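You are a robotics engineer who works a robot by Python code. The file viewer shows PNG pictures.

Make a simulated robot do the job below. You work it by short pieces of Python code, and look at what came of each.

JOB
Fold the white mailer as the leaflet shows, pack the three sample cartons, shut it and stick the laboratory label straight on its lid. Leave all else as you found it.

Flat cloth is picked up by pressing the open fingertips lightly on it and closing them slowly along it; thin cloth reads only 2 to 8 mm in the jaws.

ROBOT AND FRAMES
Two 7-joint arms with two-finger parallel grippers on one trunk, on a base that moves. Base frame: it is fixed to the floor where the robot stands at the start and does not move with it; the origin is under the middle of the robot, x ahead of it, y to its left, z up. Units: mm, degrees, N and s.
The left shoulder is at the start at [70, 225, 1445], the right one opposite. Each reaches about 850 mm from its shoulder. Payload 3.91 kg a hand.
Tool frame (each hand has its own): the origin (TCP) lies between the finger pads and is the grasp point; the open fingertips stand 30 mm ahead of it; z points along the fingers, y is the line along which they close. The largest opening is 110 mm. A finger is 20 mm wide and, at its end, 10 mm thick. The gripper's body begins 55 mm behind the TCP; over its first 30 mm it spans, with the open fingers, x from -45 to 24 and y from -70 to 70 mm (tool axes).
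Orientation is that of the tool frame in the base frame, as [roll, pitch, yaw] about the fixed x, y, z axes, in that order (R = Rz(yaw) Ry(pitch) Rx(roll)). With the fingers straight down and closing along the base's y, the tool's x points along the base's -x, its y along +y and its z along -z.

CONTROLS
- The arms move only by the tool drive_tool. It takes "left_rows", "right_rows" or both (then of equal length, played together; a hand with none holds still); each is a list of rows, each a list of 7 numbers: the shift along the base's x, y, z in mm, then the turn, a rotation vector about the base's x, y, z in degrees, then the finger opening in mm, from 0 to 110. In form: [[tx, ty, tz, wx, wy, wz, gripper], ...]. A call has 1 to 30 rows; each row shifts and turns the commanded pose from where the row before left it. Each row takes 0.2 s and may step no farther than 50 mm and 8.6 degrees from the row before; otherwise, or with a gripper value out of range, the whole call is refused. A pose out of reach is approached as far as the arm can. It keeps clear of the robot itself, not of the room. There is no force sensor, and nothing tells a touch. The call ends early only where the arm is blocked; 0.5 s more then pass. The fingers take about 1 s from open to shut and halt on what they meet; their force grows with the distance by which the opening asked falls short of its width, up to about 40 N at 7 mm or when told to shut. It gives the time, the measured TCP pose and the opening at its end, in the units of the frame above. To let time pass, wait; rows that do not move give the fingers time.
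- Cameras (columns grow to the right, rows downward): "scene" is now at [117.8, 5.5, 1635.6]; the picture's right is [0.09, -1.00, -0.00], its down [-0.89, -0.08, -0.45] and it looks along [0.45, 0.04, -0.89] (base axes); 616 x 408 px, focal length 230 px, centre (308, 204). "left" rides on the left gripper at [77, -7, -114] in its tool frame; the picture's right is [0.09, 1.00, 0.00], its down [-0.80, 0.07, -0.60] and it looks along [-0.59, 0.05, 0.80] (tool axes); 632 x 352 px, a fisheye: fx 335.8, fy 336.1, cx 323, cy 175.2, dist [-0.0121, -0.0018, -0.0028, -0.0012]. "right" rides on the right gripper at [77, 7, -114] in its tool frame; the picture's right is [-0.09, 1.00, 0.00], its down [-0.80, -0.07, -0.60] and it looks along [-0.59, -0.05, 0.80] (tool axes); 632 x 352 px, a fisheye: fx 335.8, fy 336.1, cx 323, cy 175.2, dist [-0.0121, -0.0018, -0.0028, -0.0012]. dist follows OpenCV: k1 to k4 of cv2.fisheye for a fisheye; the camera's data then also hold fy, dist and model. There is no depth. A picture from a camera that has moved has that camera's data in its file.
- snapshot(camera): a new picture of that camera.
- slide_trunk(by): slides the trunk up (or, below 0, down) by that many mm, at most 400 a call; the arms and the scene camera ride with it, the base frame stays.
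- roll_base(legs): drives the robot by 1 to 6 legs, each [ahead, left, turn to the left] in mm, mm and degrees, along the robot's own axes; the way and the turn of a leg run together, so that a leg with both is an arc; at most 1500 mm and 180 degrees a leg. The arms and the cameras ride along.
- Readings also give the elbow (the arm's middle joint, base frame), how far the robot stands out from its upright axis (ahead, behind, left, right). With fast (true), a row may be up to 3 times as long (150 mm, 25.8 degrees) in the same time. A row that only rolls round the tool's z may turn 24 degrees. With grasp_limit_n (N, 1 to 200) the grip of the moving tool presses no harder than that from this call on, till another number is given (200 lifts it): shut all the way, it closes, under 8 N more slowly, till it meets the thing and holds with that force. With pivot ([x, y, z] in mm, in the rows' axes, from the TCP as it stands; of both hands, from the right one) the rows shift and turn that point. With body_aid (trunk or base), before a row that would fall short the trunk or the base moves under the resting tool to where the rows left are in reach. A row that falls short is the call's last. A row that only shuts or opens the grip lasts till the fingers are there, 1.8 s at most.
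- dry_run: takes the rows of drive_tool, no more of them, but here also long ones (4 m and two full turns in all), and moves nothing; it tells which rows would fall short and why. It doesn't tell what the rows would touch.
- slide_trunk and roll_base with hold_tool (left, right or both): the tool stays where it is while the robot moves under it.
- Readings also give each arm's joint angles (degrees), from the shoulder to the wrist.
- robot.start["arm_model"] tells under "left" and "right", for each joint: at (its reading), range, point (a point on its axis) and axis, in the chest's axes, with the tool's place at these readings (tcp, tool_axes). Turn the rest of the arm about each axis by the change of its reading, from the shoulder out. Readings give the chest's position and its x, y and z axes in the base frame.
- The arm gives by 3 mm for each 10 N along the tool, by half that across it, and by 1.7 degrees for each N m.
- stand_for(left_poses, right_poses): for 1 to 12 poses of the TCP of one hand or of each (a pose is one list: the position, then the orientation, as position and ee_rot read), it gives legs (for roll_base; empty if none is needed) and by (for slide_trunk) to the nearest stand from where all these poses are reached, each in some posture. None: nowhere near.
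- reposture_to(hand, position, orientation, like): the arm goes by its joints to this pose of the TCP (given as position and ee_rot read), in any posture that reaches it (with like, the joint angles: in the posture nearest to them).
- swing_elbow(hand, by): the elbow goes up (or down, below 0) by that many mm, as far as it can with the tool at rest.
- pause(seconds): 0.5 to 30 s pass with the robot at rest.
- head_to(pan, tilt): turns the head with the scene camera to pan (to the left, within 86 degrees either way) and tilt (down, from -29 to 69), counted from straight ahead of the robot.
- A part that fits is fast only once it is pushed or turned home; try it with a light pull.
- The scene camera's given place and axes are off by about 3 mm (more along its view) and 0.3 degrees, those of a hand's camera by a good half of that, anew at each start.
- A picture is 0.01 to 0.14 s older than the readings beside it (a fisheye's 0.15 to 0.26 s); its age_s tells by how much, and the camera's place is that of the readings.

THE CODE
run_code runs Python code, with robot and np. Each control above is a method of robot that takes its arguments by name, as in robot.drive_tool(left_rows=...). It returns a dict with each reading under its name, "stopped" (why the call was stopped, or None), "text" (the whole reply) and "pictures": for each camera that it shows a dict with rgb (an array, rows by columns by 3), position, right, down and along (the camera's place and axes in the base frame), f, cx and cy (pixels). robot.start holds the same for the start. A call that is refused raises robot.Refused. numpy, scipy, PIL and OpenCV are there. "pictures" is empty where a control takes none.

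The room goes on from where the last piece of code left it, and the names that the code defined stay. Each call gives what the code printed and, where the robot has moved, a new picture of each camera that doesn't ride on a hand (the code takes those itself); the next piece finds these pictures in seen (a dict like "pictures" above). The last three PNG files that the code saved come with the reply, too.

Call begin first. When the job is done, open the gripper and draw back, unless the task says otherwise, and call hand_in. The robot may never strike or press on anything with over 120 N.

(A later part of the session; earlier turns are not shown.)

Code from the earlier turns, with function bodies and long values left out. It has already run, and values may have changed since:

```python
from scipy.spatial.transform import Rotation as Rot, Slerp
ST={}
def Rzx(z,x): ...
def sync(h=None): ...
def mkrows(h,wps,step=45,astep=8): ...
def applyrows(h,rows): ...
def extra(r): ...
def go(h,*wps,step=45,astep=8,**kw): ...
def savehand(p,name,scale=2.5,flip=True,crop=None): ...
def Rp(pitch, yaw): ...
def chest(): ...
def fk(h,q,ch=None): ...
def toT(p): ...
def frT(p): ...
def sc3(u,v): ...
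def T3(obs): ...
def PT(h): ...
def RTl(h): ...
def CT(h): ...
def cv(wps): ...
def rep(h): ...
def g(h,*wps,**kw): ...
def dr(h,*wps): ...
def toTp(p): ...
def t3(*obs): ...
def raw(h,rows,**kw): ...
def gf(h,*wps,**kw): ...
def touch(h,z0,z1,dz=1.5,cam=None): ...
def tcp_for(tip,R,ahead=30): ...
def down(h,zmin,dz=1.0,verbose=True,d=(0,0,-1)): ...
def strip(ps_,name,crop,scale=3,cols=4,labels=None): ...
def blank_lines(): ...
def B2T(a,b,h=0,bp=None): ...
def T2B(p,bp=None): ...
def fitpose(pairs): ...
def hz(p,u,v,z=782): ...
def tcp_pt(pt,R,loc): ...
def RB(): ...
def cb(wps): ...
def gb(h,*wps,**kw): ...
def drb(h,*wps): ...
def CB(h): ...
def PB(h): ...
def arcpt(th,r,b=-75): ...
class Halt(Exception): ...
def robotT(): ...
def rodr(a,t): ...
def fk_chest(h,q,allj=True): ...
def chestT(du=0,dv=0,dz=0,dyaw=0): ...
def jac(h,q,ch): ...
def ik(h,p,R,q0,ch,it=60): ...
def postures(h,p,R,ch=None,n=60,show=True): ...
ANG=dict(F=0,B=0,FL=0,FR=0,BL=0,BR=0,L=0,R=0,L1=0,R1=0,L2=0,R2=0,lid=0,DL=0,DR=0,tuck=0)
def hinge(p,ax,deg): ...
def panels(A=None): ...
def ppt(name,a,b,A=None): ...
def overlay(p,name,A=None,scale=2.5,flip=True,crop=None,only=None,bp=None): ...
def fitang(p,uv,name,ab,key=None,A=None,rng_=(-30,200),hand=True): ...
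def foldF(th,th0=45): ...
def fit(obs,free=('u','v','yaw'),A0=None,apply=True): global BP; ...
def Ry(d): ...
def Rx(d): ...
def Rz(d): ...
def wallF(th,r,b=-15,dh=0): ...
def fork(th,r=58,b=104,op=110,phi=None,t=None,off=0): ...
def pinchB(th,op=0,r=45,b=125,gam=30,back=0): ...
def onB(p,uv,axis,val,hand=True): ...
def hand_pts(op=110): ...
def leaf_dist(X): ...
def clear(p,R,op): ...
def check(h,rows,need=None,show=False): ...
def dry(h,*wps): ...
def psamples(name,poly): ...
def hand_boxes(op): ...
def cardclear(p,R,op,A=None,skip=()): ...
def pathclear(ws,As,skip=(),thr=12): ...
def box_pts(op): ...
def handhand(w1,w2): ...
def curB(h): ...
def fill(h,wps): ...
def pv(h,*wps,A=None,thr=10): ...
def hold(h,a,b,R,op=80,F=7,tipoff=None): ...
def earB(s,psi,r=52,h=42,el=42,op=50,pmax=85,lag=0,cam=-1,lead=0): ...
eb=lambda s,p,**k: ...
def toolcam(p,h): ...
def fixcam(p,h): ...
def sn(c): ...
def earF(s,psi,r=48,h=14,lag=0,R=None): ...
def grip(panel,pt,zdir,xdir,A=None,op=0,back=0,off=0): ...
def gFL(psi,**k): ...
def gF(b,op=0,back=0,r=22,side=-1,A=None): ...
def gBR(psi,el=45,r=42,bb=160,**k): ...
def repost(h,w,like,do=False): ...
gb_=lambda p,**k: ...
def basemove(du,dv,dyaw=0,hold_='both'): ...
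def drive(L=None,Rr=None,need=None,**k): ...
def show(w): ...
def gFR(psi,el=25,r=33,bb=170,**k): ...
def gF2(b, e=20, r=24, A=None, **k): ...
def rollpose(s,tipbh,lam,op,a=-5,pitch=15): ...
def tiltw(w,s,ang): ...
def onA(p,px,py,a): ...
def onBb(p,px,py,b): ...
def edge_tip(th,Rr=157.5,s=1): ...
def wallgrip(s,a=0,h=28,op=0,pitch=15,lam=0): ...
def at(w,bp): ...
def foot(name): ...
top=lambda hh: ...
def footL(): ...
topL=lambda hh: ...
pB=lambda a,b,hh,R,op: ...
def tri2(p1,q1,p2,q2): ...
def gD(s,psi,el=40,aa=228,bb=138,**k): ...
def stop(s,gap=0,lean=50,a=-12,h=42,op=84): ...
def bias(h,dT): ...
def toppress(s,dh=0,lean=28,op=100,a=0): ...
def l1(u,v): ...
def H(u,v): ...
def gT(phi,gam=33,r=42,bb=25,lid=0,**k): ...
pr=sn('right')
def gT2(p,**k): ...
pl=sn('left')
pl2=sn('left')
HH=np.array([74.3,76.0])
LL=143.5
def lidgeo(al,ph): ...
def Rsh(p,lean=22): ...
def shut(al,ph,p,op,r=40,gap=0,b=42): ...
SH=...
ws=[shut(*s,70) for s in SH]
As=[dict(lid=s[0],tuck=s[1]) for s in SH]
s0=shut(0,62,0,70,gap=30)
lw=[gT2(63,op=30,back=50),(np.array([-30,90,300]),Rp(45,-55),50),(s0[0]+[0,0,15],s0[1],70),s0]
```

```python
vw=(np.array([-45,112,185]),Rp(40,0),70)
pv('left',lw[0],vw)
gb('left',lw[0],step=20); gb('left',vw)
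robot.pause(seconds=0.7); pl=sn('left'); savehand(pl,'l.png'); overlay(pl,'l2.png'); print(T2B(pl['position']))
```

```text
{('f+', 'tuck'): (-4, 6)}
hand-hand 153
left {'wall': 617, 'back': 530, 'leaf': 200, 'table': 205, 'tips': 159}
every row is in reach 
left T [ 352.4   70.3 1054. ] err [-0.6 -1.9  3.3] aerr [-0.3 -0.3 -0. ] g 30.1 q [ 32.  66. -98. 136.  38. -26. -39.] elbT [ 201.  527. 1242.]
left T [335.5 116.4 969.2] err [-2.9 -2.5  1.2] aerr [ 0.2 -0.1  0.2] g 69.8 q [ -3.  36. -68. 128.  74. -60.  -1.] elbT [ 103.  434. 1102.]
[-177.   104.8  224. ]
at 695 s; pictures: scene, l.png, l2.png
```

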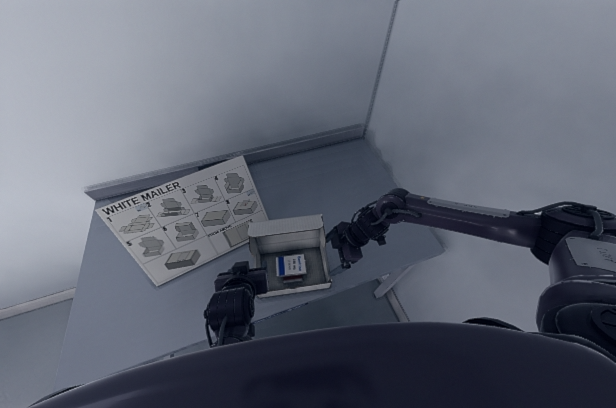

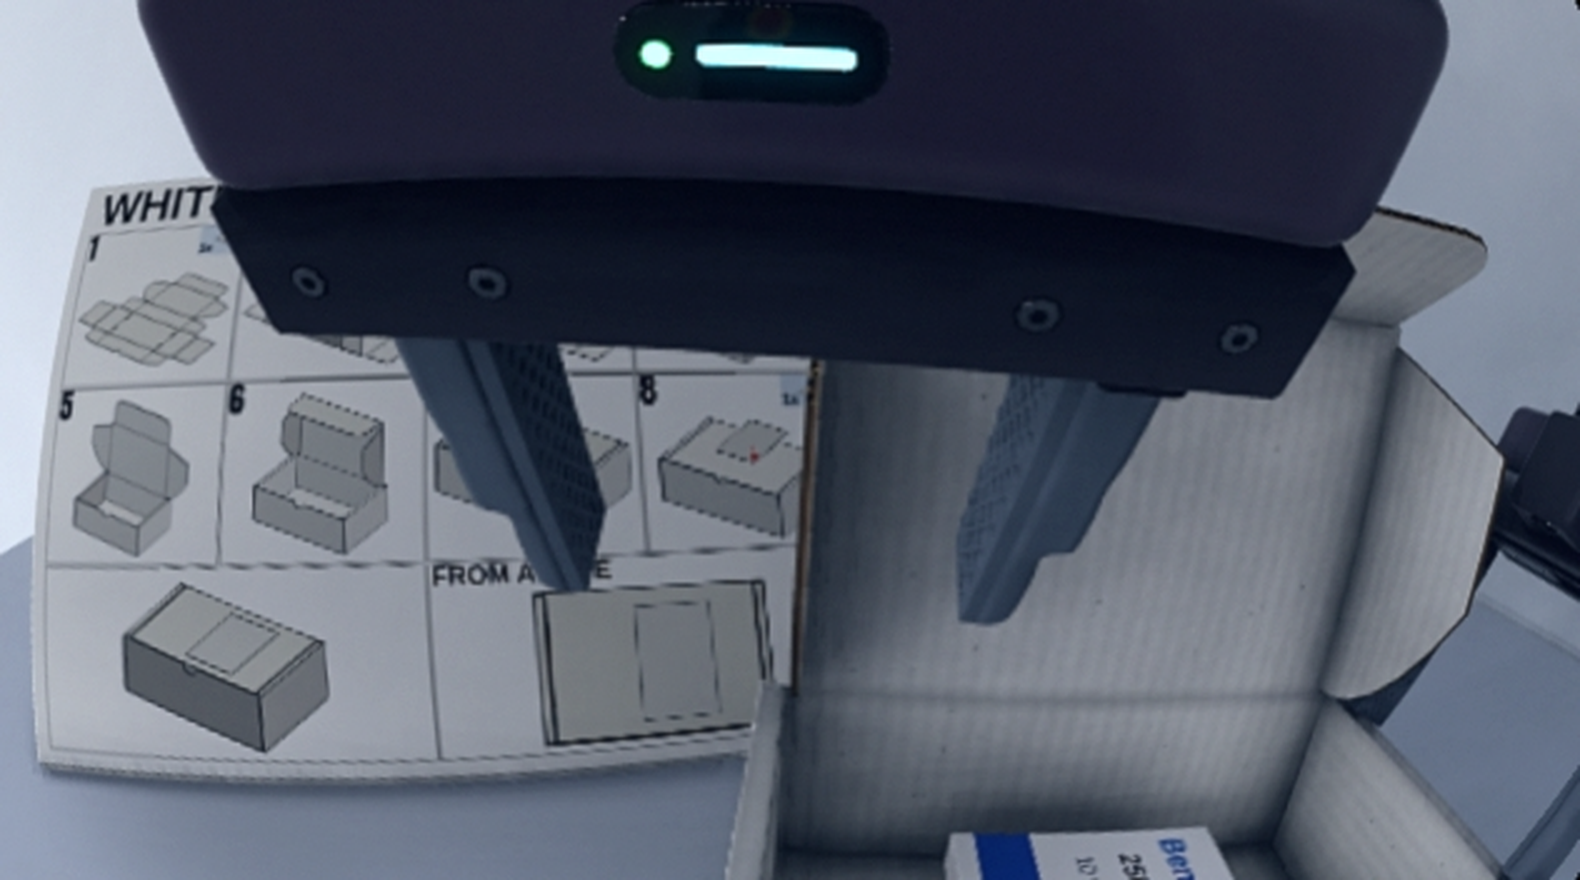

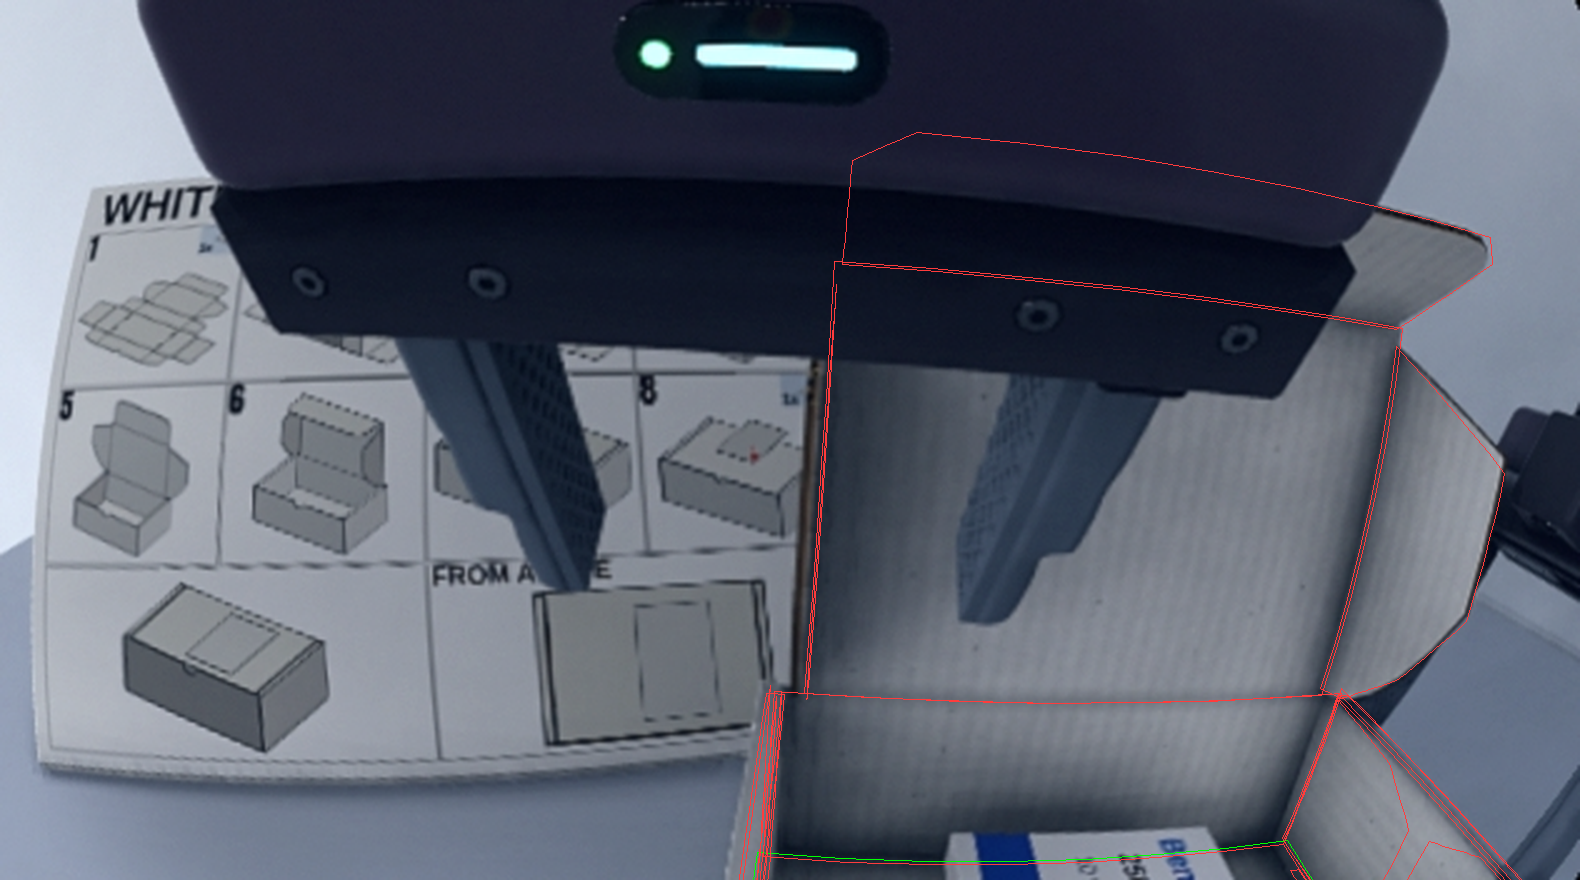

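```python
print('flap outer edge',onA(pl,808,400,5),onA(pl,799,520,8),onA(pl,792,660,50))
print('wall inner top',T2B(hz(pl,781,700,783+78)),T2B(hz(pl,772,870,783+78)))
print('right flap',onA(pl,1503,460,5),onA(pl,1468,615,5))
```

```text
flap outer edge [  5.  107.  189.9] [  8.  107.3 161. ] [ 50.  107.2 101.4]
wall inner top [ 64.5 110.1  78. ] [-19.6 107.5  78. ]
right flap [  5.  -97.8 188.6] [  5.  -99.7 140. ]
at 695 s; pictures: none, as the robot has not moved
```

```python
lw=[(np.array([-60,150,240]),Rp(40,-25),70),(np.array([-20,130,320]),Rp(30,-65),70),(s0[0]+[0,0,15],s0[1],70),s0]
pv('left',*lw,thr=25); drb('left',*lw,*ws[::2],ws[-1])
```

```text
{}
hand-hand 177
left {'wall': 588, 'back': 394, 'leaf': 166, 'table': 229, 'tips': 173}
left hand would fall short: row 2 (row 2: joint 4 at its end (1 is at the shoulder); short by 7.0 mm and 2.0 degrees; another posture of the arm reaches the last pose; with body_aid the robot looks for a place from which the rows are in reach) 
left {'wall': 588, 'back': 394, 'leaf': 164, 'table': 152, 'tips': 84}
left hand would fall short: row 2 (row 2: joint 4 at its end (1 is at the shoulder); short by 7.0 mm and 2.0 degrees; another posture of the arm reaches the last pose; with body_aid the robot looks for a place from which the rows are in reach)
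at 695 s; pictures: scene
```

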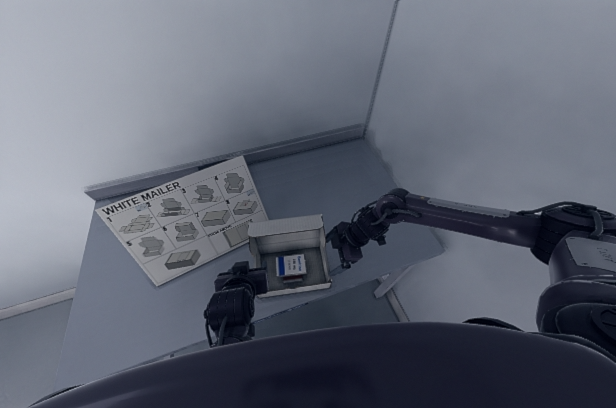

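```python
lw=[(np.array([-30,185,195]),Rp(35,-35),70),(np.array([40,200,250]),Rp(28,-80),70),(np.array([65,160,315]),Rp(22,-90),70),(s0[0]+[0,0,15],s0[1],70),s0]
pv('left',*lw,thr=25); drb('left',*lw,*ws[::2],ws[-1])
```

```text
{('f-', 'DL'): (25, 1)}
hand-hand 177
left {'wall': 588, 'back': 394, 'leaf': 130, 'table': 217, 'tips': 161}
every row is in reach 
left {'wall': 588, 'back': 394, 'leaf': 130, 'table': 152, 'tips': 84}
every row is in reach
at 695 s; pictures: scene
```

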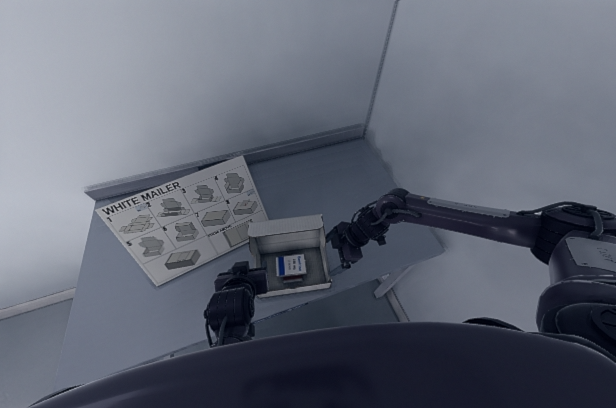

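```python
gb('left',*lw); gb('left',shut(0,62,0,70,gap=4),step=10)
robot.pause(seconds=0.5); pl=sn('left'); overlay(pl,'l.png')
gb('left',*ws[:7],step=9,astep=3); rep('right')
robot.pause(seconds=0.5); pl2=sn('left'); overlay(pl2,'l2.png',As[6]); pr=sn('right'); overlay(pr,'r.png',As[6])
```

```text
left T [ 460.3   32.3 1085.3] err [0.1 2.5 2.1] aerr [-0.2 -0.2 -0.1] g 69.8 q [ 85.  37. -88.  99. -70.   6.  62.] elbT [ 358.  393. 1340.]
left T [ 446.6   32.5 1060.8] err [-1.6  0.6  0.5] aerr [-0.3 -0.3 -0. ] g 69.8 q [ 82.  38. -89. 101. -67.   3.  62.] elbT [ 353.  401. 1322.]
left T [ 361.    48.7 1010.3] err [-1.4  1.7  2.5] aerr [-0.3 -0.2  0.1] g 69.8 q [ 72.  48. -96. 124. -52. -27.  60.] elbT [ 321.  445. 1292.]
right T [ 340.3 -128.7  884. ] err [-0.   0.7  6.7] aerr [ 0.3 -0.1 -0.1] g 99.9 q [ 50.  52. -86.  99. -47.  -5.  34.] elbT [ 117. -417. 1235.]
at 704 s; pictures: scene, l.png, l2.png, r.png
```

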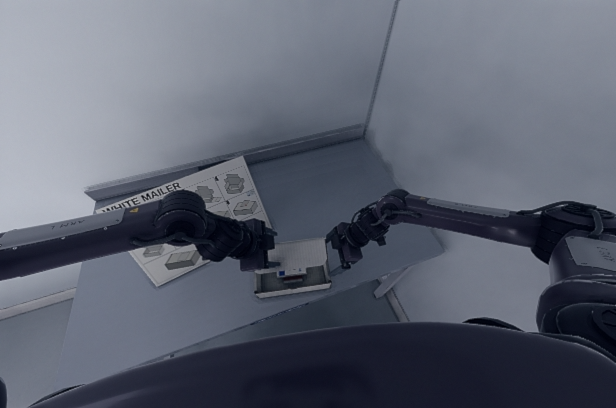

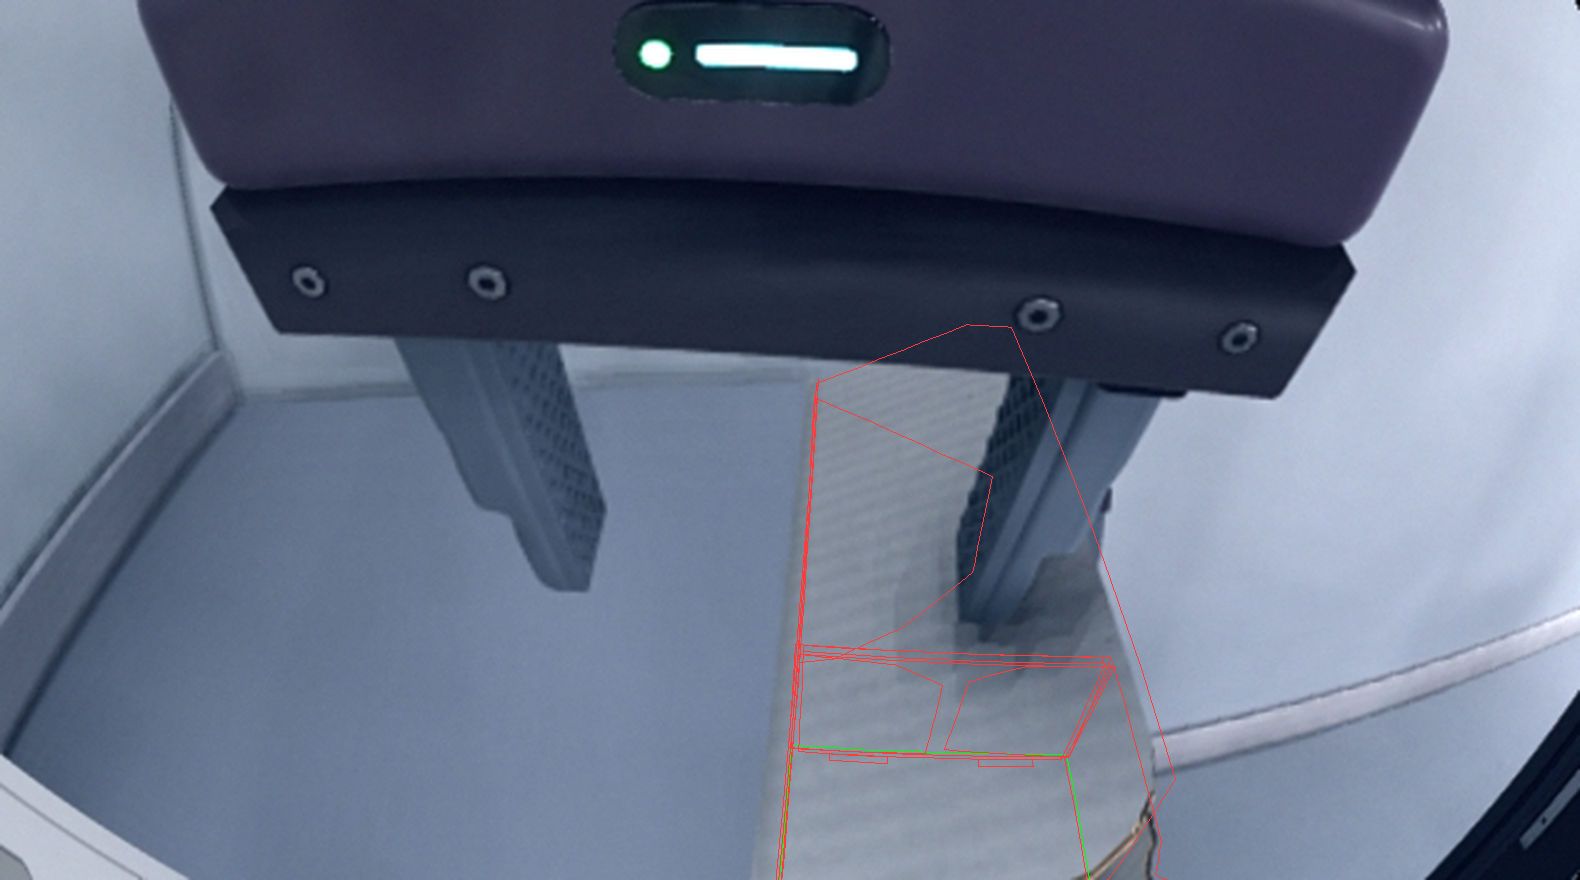

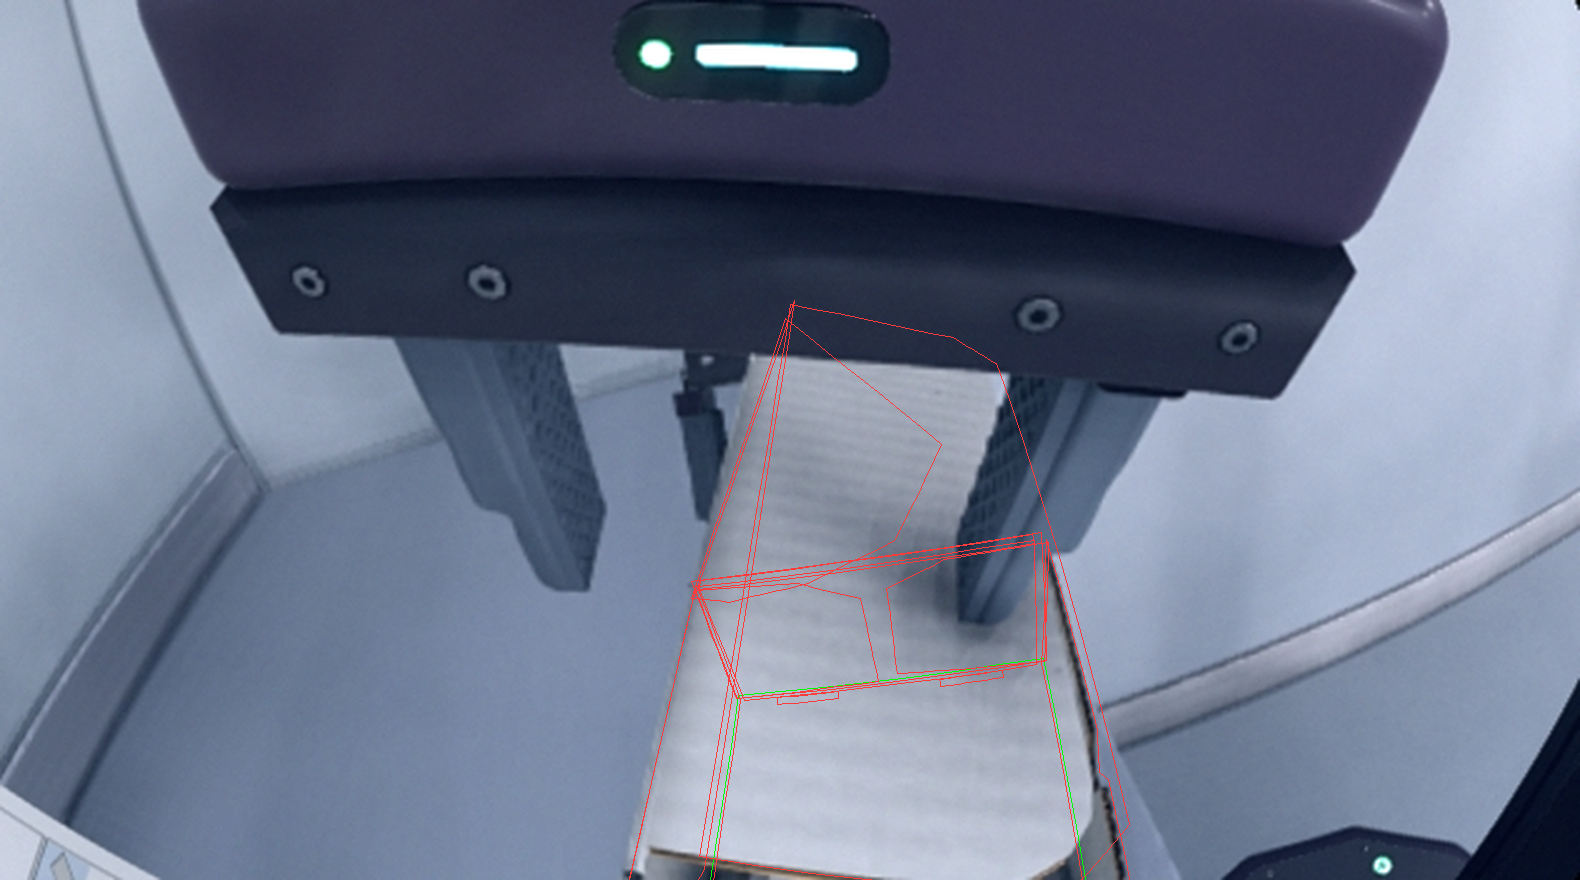

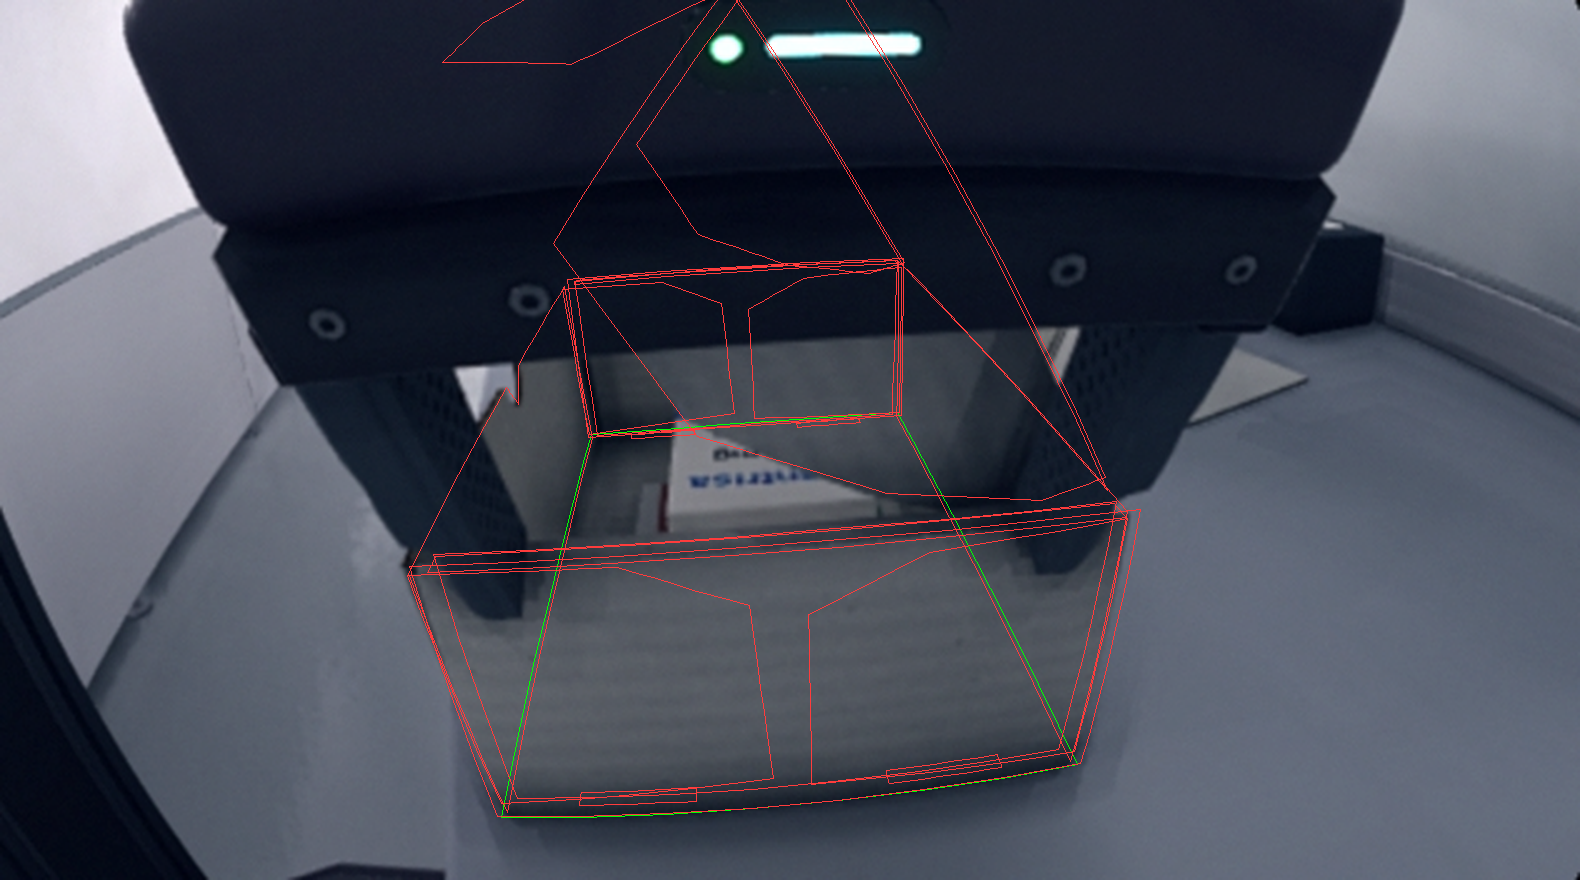

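```python
fit([(pl2,(650,853),'tuck',(295,100)),(pl2,(1052,556),'tuck',(364.5,-80),(364.5,80)),(pl2,(1088,740),'tuck',(364.5,-80),(364.5,80)),(pl2,(900,879),'tuck',(300,100),(350,100))],free=('lid','tuck'),A0=As[6],apply=False)
gb('left',*ws[7:10],step=9,astep=3); rep('right')
robot.pause(seconds=0.5); pl=sn('left'); overlay(pl,'l.png',As[9]); pr=sn('right'); savehand(pr,'r.png')
```

```text
{'lid': 27.4, 'tuck': 82.0} res mm [1.3 1.2 0.9 0.7]
left T [338.5  53.  972.4] err [-0.7  1.9  0.3] aerr [-0.1  0.1 -0.1] g 69.9 q [  66.   50. -103.  126.  -36.  -40.   47.] elbT [ 304.  460. 1272.]
right T [ 340.3 -128.7  884. ] err [-0.   0.7  6.7] aerr [ 0.2 -0.  -0.1] g 99.9 q [ 50.  52. -86.  99. -47.  -5.  34.] elbT [ 112. -417. 1234.]
at 706 s; pictures: scene, l.png, r.png
```

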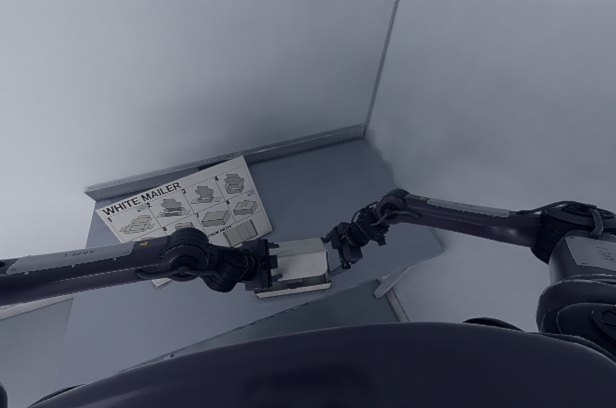

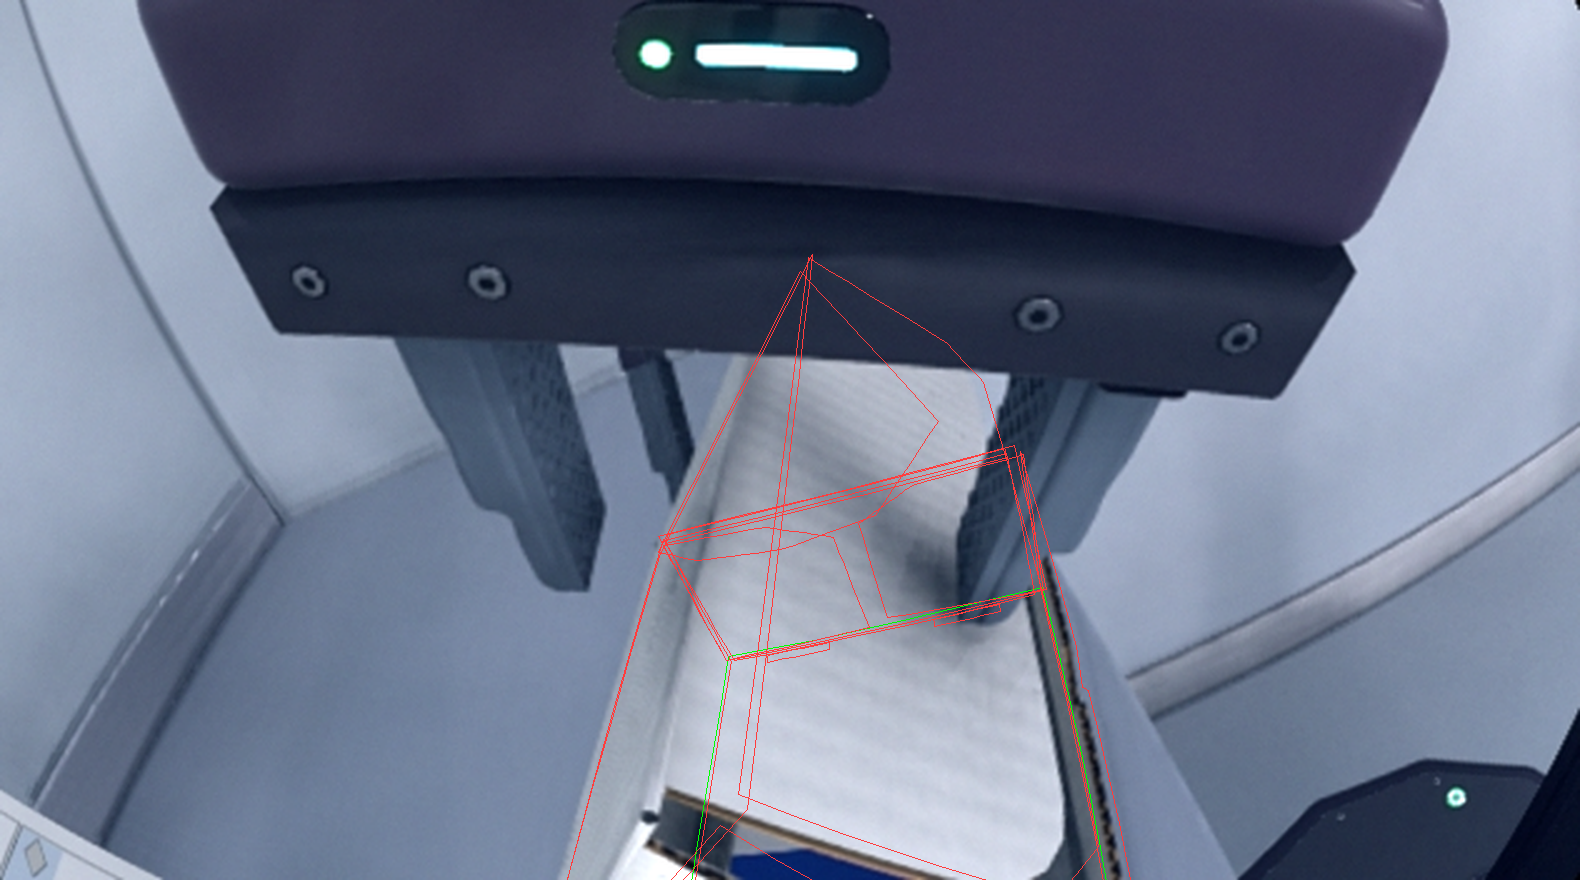

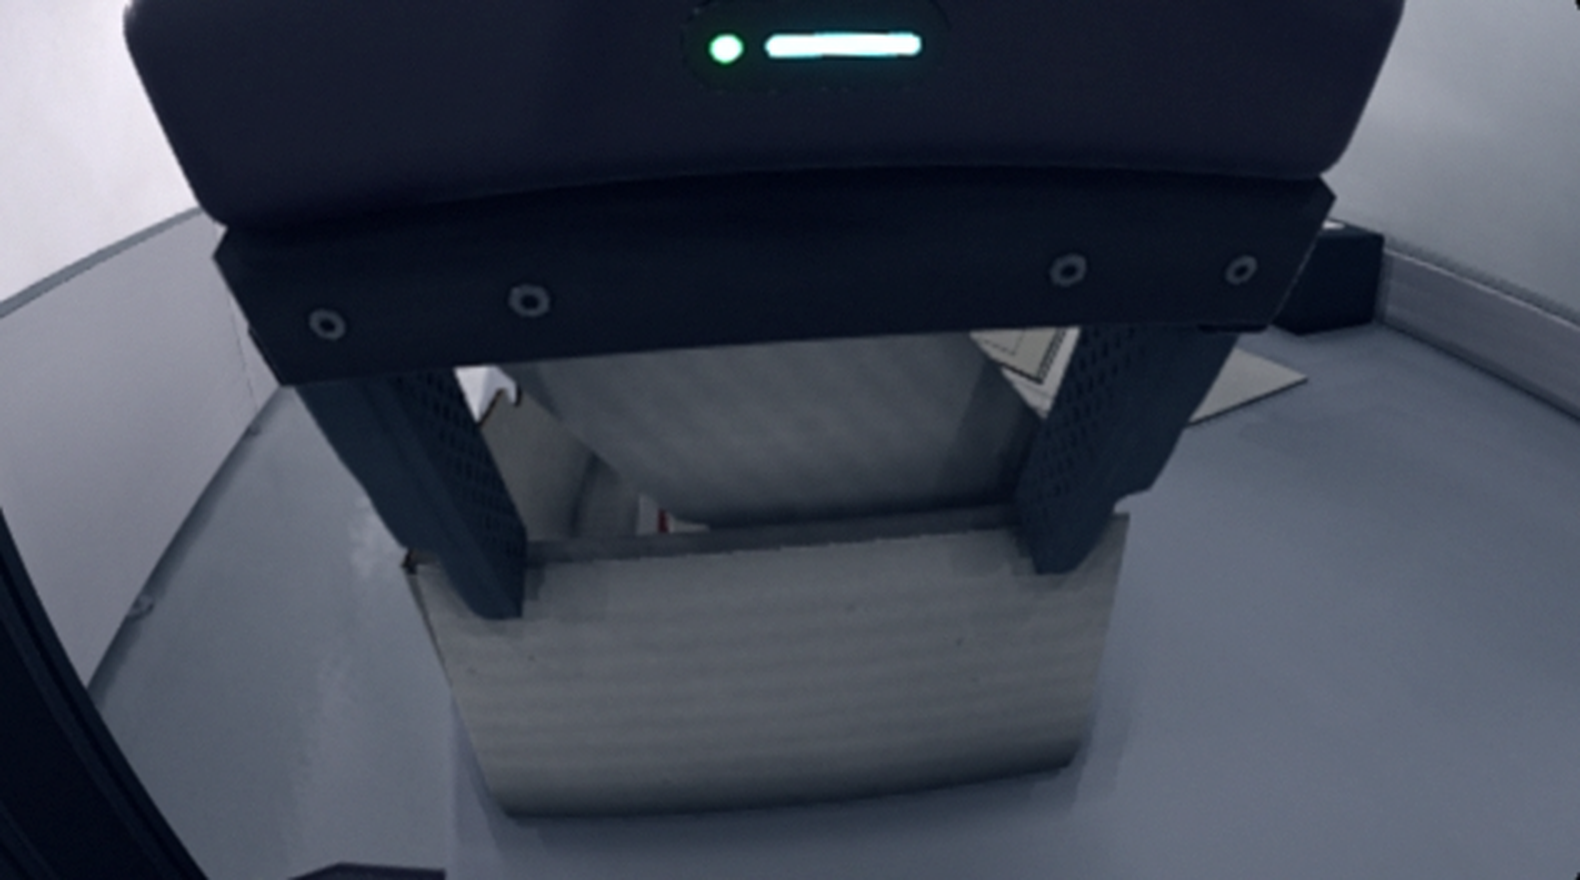

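```python
def tipAH():
    p=PB('left'); R=curB('left')[1]; op=ST['left_opening']
    return (p+R.apply([8.5,-op/2,30]))[[0,2]],(p+R.apply([8.5,op/2,30]))[[0,2]]
def contact(A):
    C,dd,n=lidgeo(A['lid'],A['tuck']); f,bk=tipAH(); a=np.radians(A['lid'])
    print('front tip r,n',round((f-C)@dd,1),round((f-C)@n,1),'tuck tip',(C+69.5*dd+1.3*n).round(1),'back tip above lid',round((bk-HH)@[np.cos(a),np.sin(a)]-1.3,1),'at',round((bk-HH)@[-np.sin(a),np.cos(a)]))
bp,A=fit([(pl,(666,790),'tuck',(295,100)),(pl,(1028,600),'tuck',(364.5,-80),(364.5,80)),(pl,(1058,770),'tuck',(364.5,-80),(364.5,80)),(pl,(930,874),'tuck',(300,100),(350,100))],free=('lid','tuck'),A0=As[9],apply=False)
contact(A)
```

```text
{'lid': 41.6, 'tuck': 97.6} res mm [2.4 0.9 0.2 1.6]
front tip r,n 48.9 1.9 tuck tip [-67.4 131.6] back tip above lid 15.9 at 115
at 706 s; pictures: none, as the robot has not moved
```

```python
SH2=[(46,100,24),(50,102,25),(54,103.5,26),(58,104,27)]
ws2=[shut(*s,70,r=49) for s in SH2]
gb('left',*ws2,step=6,astep=3); rep('right')
A=dict(lid=58,tuck=104)
robot.pause(seconds=0.5); pl=sn('left'); overlay(pl,'l.png',A); pr=sn('right'); savehand(pr,'r.png'); contact(A)
```

```text
left T [323.1  54.  934.2] err [-2.1  0.4  1.8] aerr [-0.1  0.3 -0.2] g 69.9 q [  59.   50. -110.  124.  -14.  -46.   28.] elbT [ 292.  459. 1248.]
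right T [ 340.3 -128.7  884. ] err [-0.   0.7  6.7] aerr [ 0.2 -0.  -0.1] g 99.9 q [ 50.  52. -86.  99. -47.  -5.  35.] elbT [ 112. -417. 1234.]
front tip r,n 47.9 3.9 tuck tip [-70.1  86.3] back tip above lid 11.2 at 100
at 709 s; pictures: scene, l.png, r.png
```

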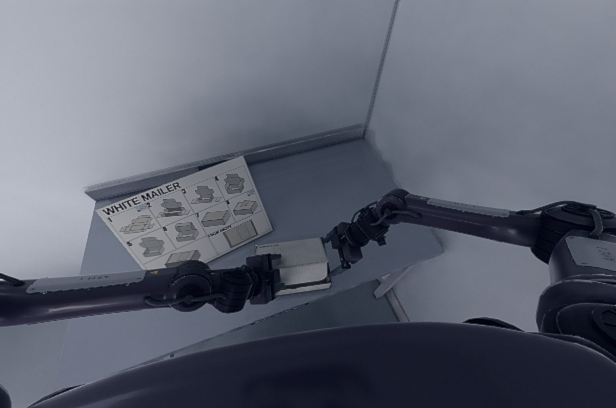

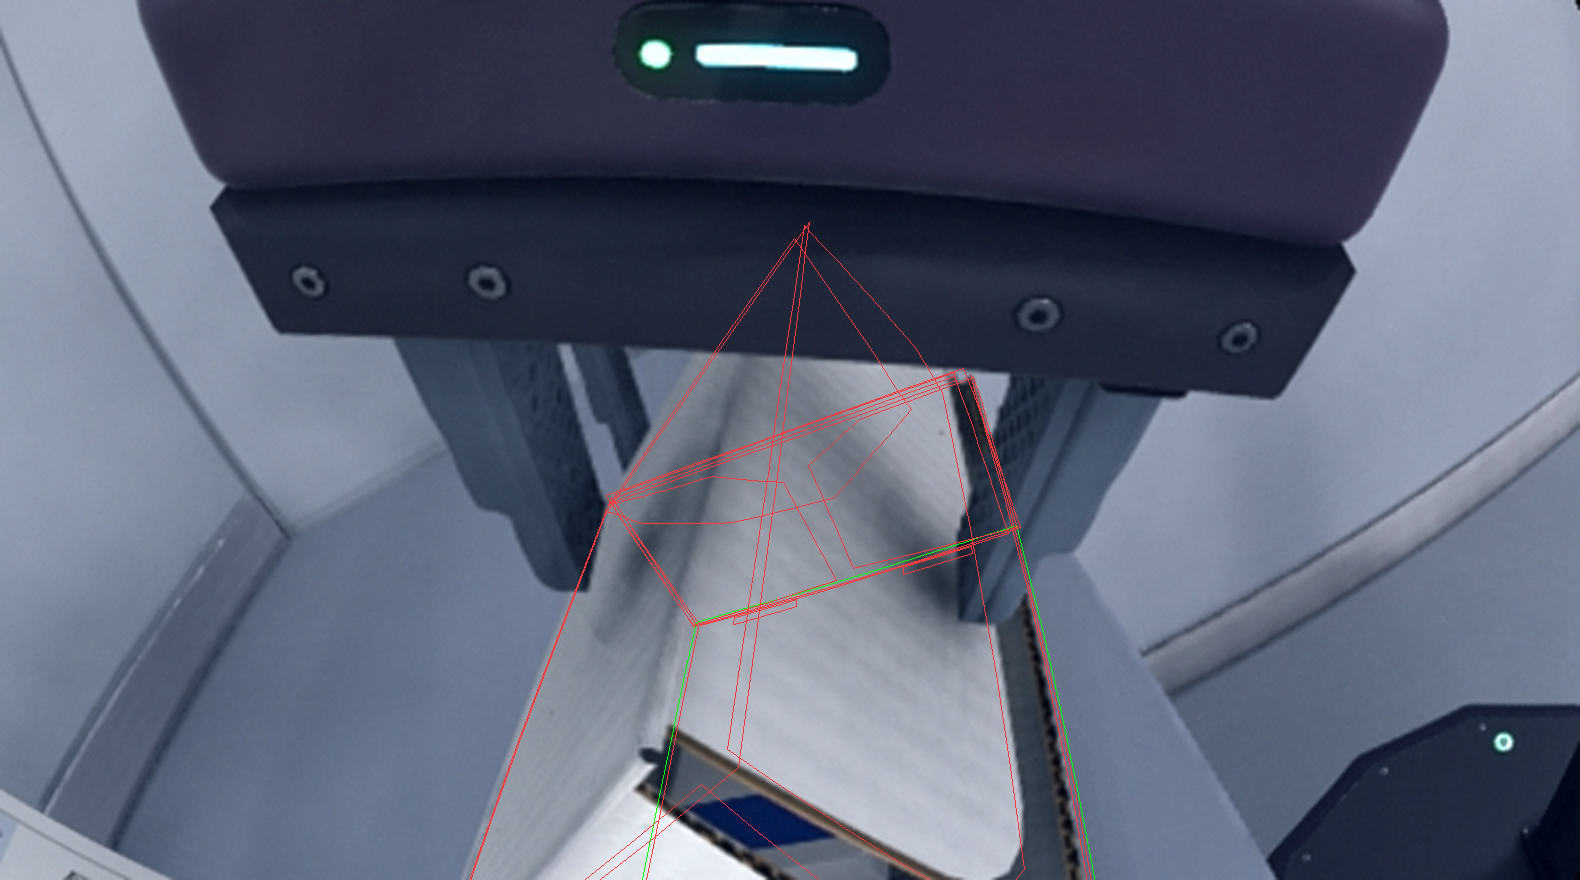

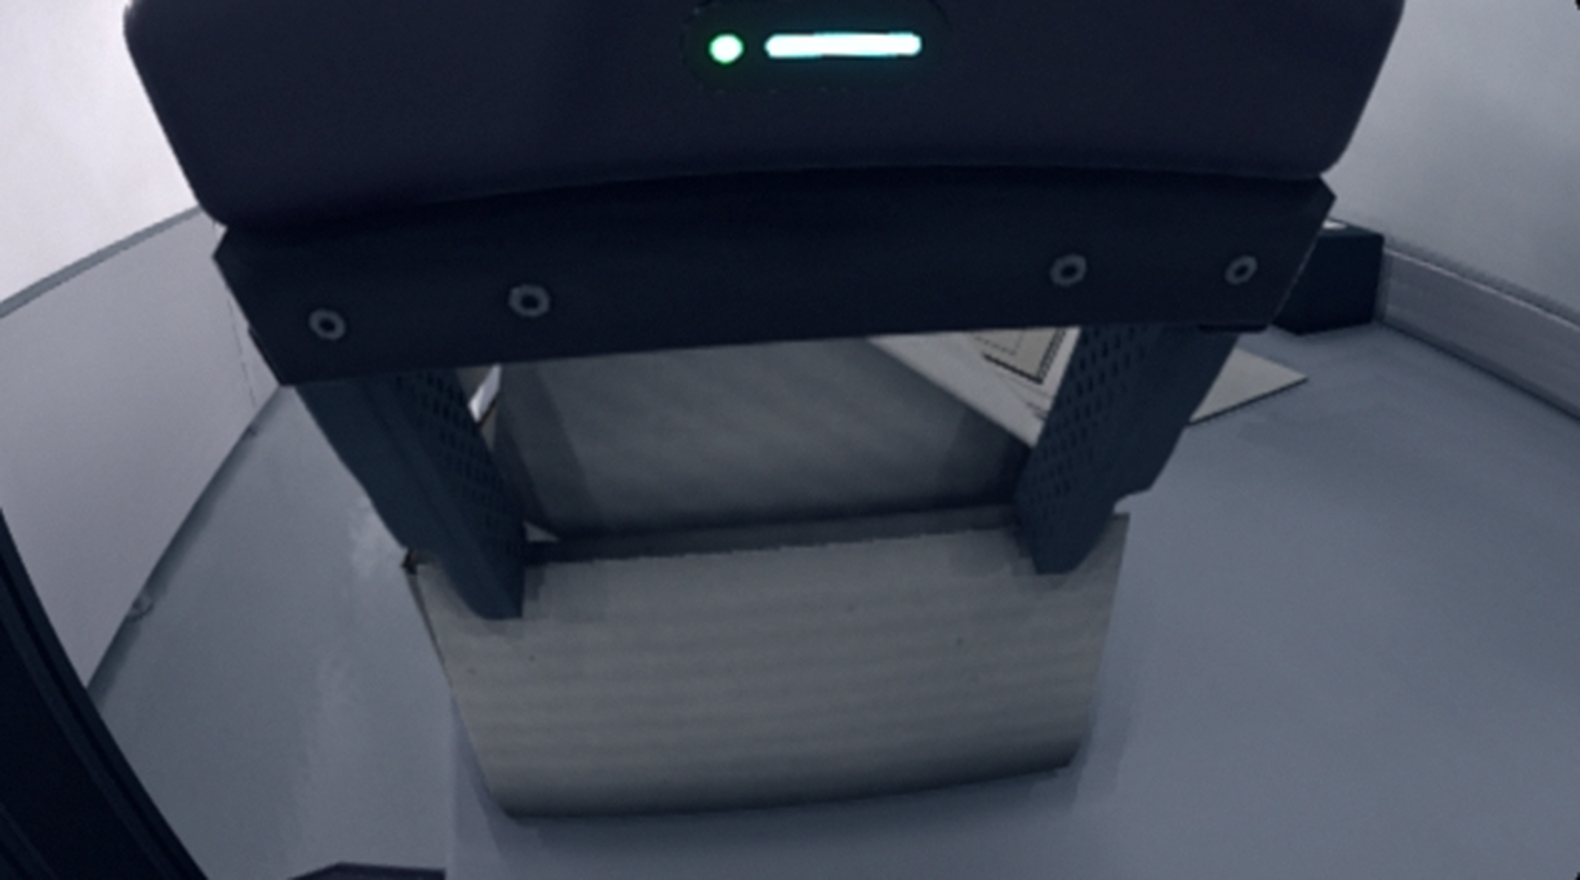

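```python
bp,A=fit([(pl,(668,731),'tuck',(295,100)),(pl,(997,632),'tuck',(364.5,-80),(364.5,80)),(pl,(1022,790),'tuck',(364.5,-80),(364.5,80)),(pl,(950,395),'tuck',(364.5,-80),(364.5,80)),(pl,(900,862),'tuck',(300,100),(350,100))],free=('lid','tuck'),A0=A,apply=False)
contact(A)
print('front wall top',[np.round(T2B(hz(pl,*q,783+75)),1) for q in [(1027,610),(1050,740),(1068,870)]])
```

```text
{'lid': 55.2, 'tuck': 100.9} res mm [0.8 0.1 0.1 0.5 1.4]
front tip r,n 55.0 0.1 tuck tip [-72.9  94.9] back tip above lid 6.3 at 100
front wall top [array([-76.3,  11.8,  75. ]), array([-75.3,  51.5,  75. ]), array([-74.3,  82.8,  75. ])]
at 709 s; pictures: none, as the robot has not moved
```

```python
bias('left',[-1.5,0.5,1.5])
def two(al,ph,r=46,op=70,b=42,press=0):
    C,dd,n=lidgeo(al,ph); P=C+r*dd+0.5*n; a=np.radians(al)
    dist=1.3-press-(P-HH)@[np.cos(a),np.sin(a)]; p=al-np.degrees(np.arccos(dist/op)); R=Rsh(p)
    return (tcp_pt(np.array([P[0],b,P[1]]),R,[8.5,-op/2,30]),R,op),p
f0=(curB('left')[0]+curB('left')[1].apply([8.5,-35,30])); print(f0)
R_=Rsh(18); wA=(tcp_pt(f0+[1,0,0],R_,[8.5,-35,30]),R_,70)
wB,p=two(57.5,105); print(p)
seq=[two(*s)[0] for s in [(60,105),(63,104.5),(66,103.5),(68.5,102.5)]]
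drb('left',wA,wB,*seq)
gb('left',wA,wB,step=3,astep=1.5); rep('right')
A=dict(lid=57.5,tuck=105)
robot.pause(seconds=0.5); pl=sn('left'); overlay(pl,'l.png',A); contact(A)
```

```text
[-65.3  42.2 107.3]
8.432647180622787
left {'wall': 611, 'back': 525, 'leaf': 184, 'table': 143, 'tips': 83}
every row is in reach 
left T [342.3  50.4 927.6] err [ 1.6 -0.4 -0.6] aerr [-0.  -0.3  0. ] g 70.8 q [  64.   44. -101.  114.  -44.  -25.   53.] elbT [ 312.  433. 1254.]
right T [ 340.3 -128.7  883.9] err [-0.   0.7  6.6] aerr [ 0.2 -0.1 -0.2] g 99.9 q [ 50.  52. -85. 100. -47.  -5.  35.] elbT [ 114. -418. 1232.]
front tip r,n 46.2 -0.9 tuck tip [-68.9  87.2] back tip above lid 0.7 at 77
at 712 s; pictures: scene, l.png
```

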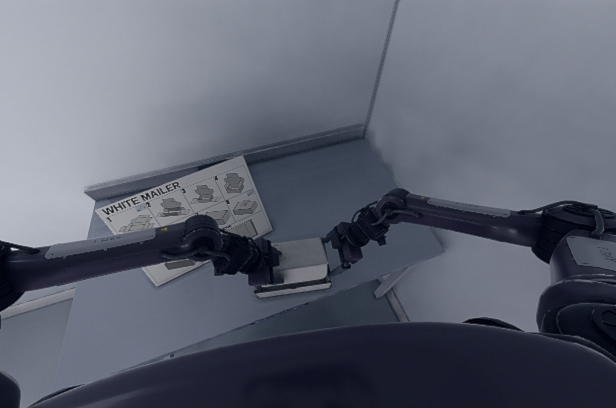

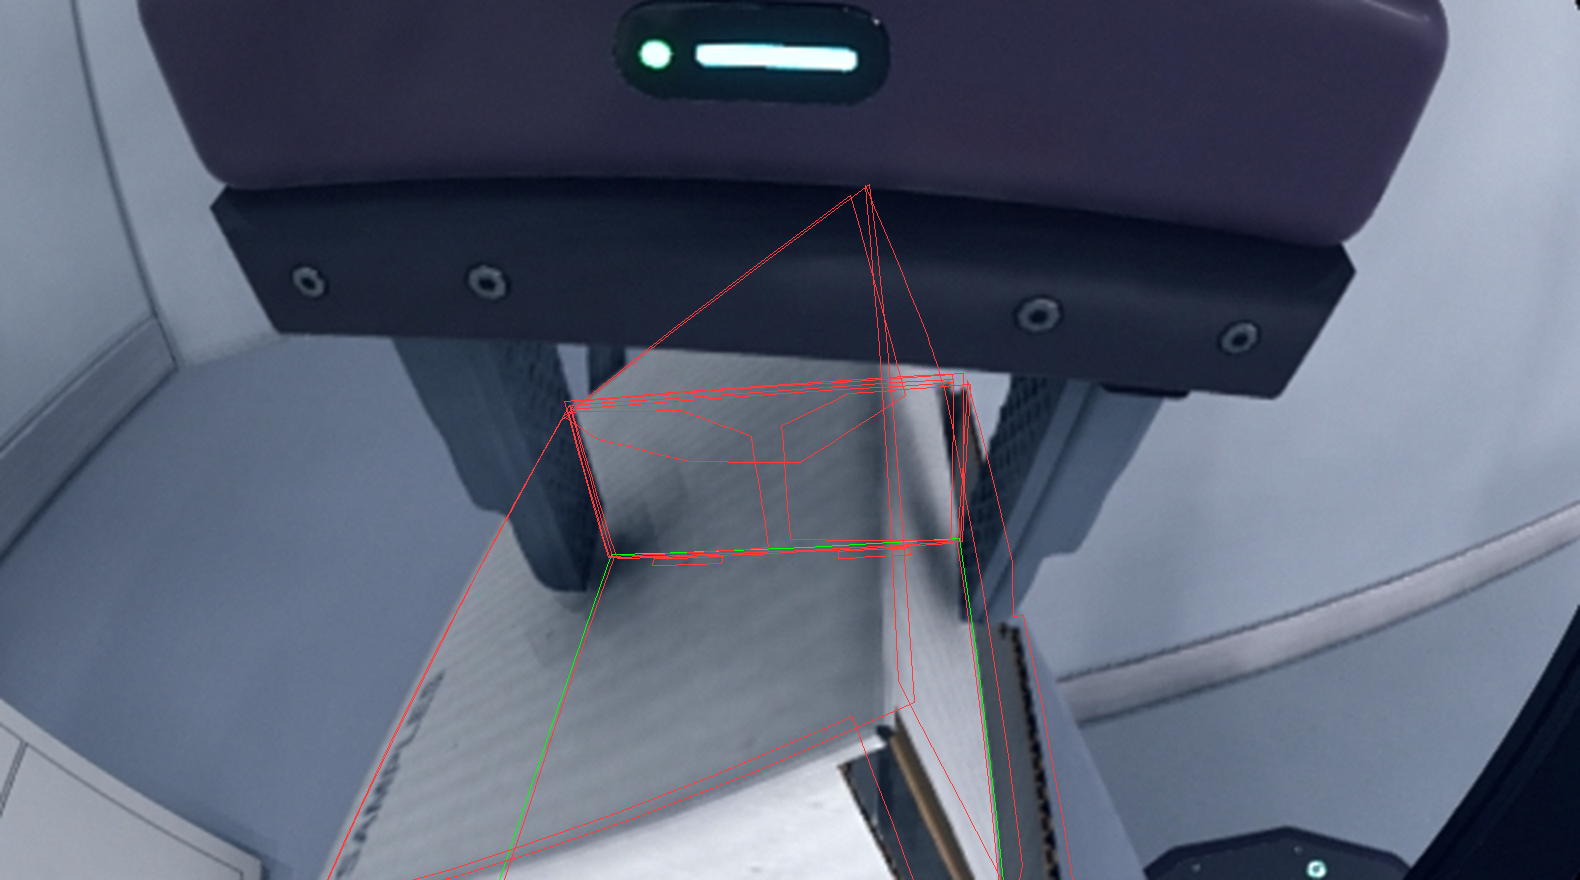

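```python
seq=[two(*s)[0] for s in [(60,103.5),(63,103),(66,102),(68.5,101)]]
gb('left',*seq[:2],step=4,astep=1.5)
robot.pause(seconds=0.5); pl=sn('left'); savehand(pl,'l.png')
gb('left',*seq[2:],step=4,astep=1.5); rep('right')
A=dict(lid=68.5,tuck=101)
robot.pause(seconds=0.5); pl2=sn('left'); savehand(pl2,'l2.png'); contact(A)
```

```text
left T [333.4  52.7 918.4] err [0.5 0.5 0.1] aerr [-0.3 -0.1 -0.1] g 70.7 q [  62.   46. -104.  117.  -35.  -33.   46.] elbT [ 306.  442. 1250.]
left T [325.8  52.1 906.7] err [-0.2 -1.3 -0.9] aerr [ 0.1 -0.5 -0.3] g 70.6 q [  58.   47. -108.  118.  -23.  -40.   36.] elbT [ 296.  448. 1241.]
right T [ 340.3 -128.7  883.9] err [-0.   0.7  6.6] aerr [ 0.2 -0.1 -0.2] g 99.9 q [ 50.  52. -85. 100. -47.  -5.  35.] elbT [ 114. -418. 1232.]
front tip r,n 47.1 0.5 tuck tip [-73.2  60.5] back tip above lid -0.6 at 82
at 716 s; pictures: scene, l.png, l2.png
```

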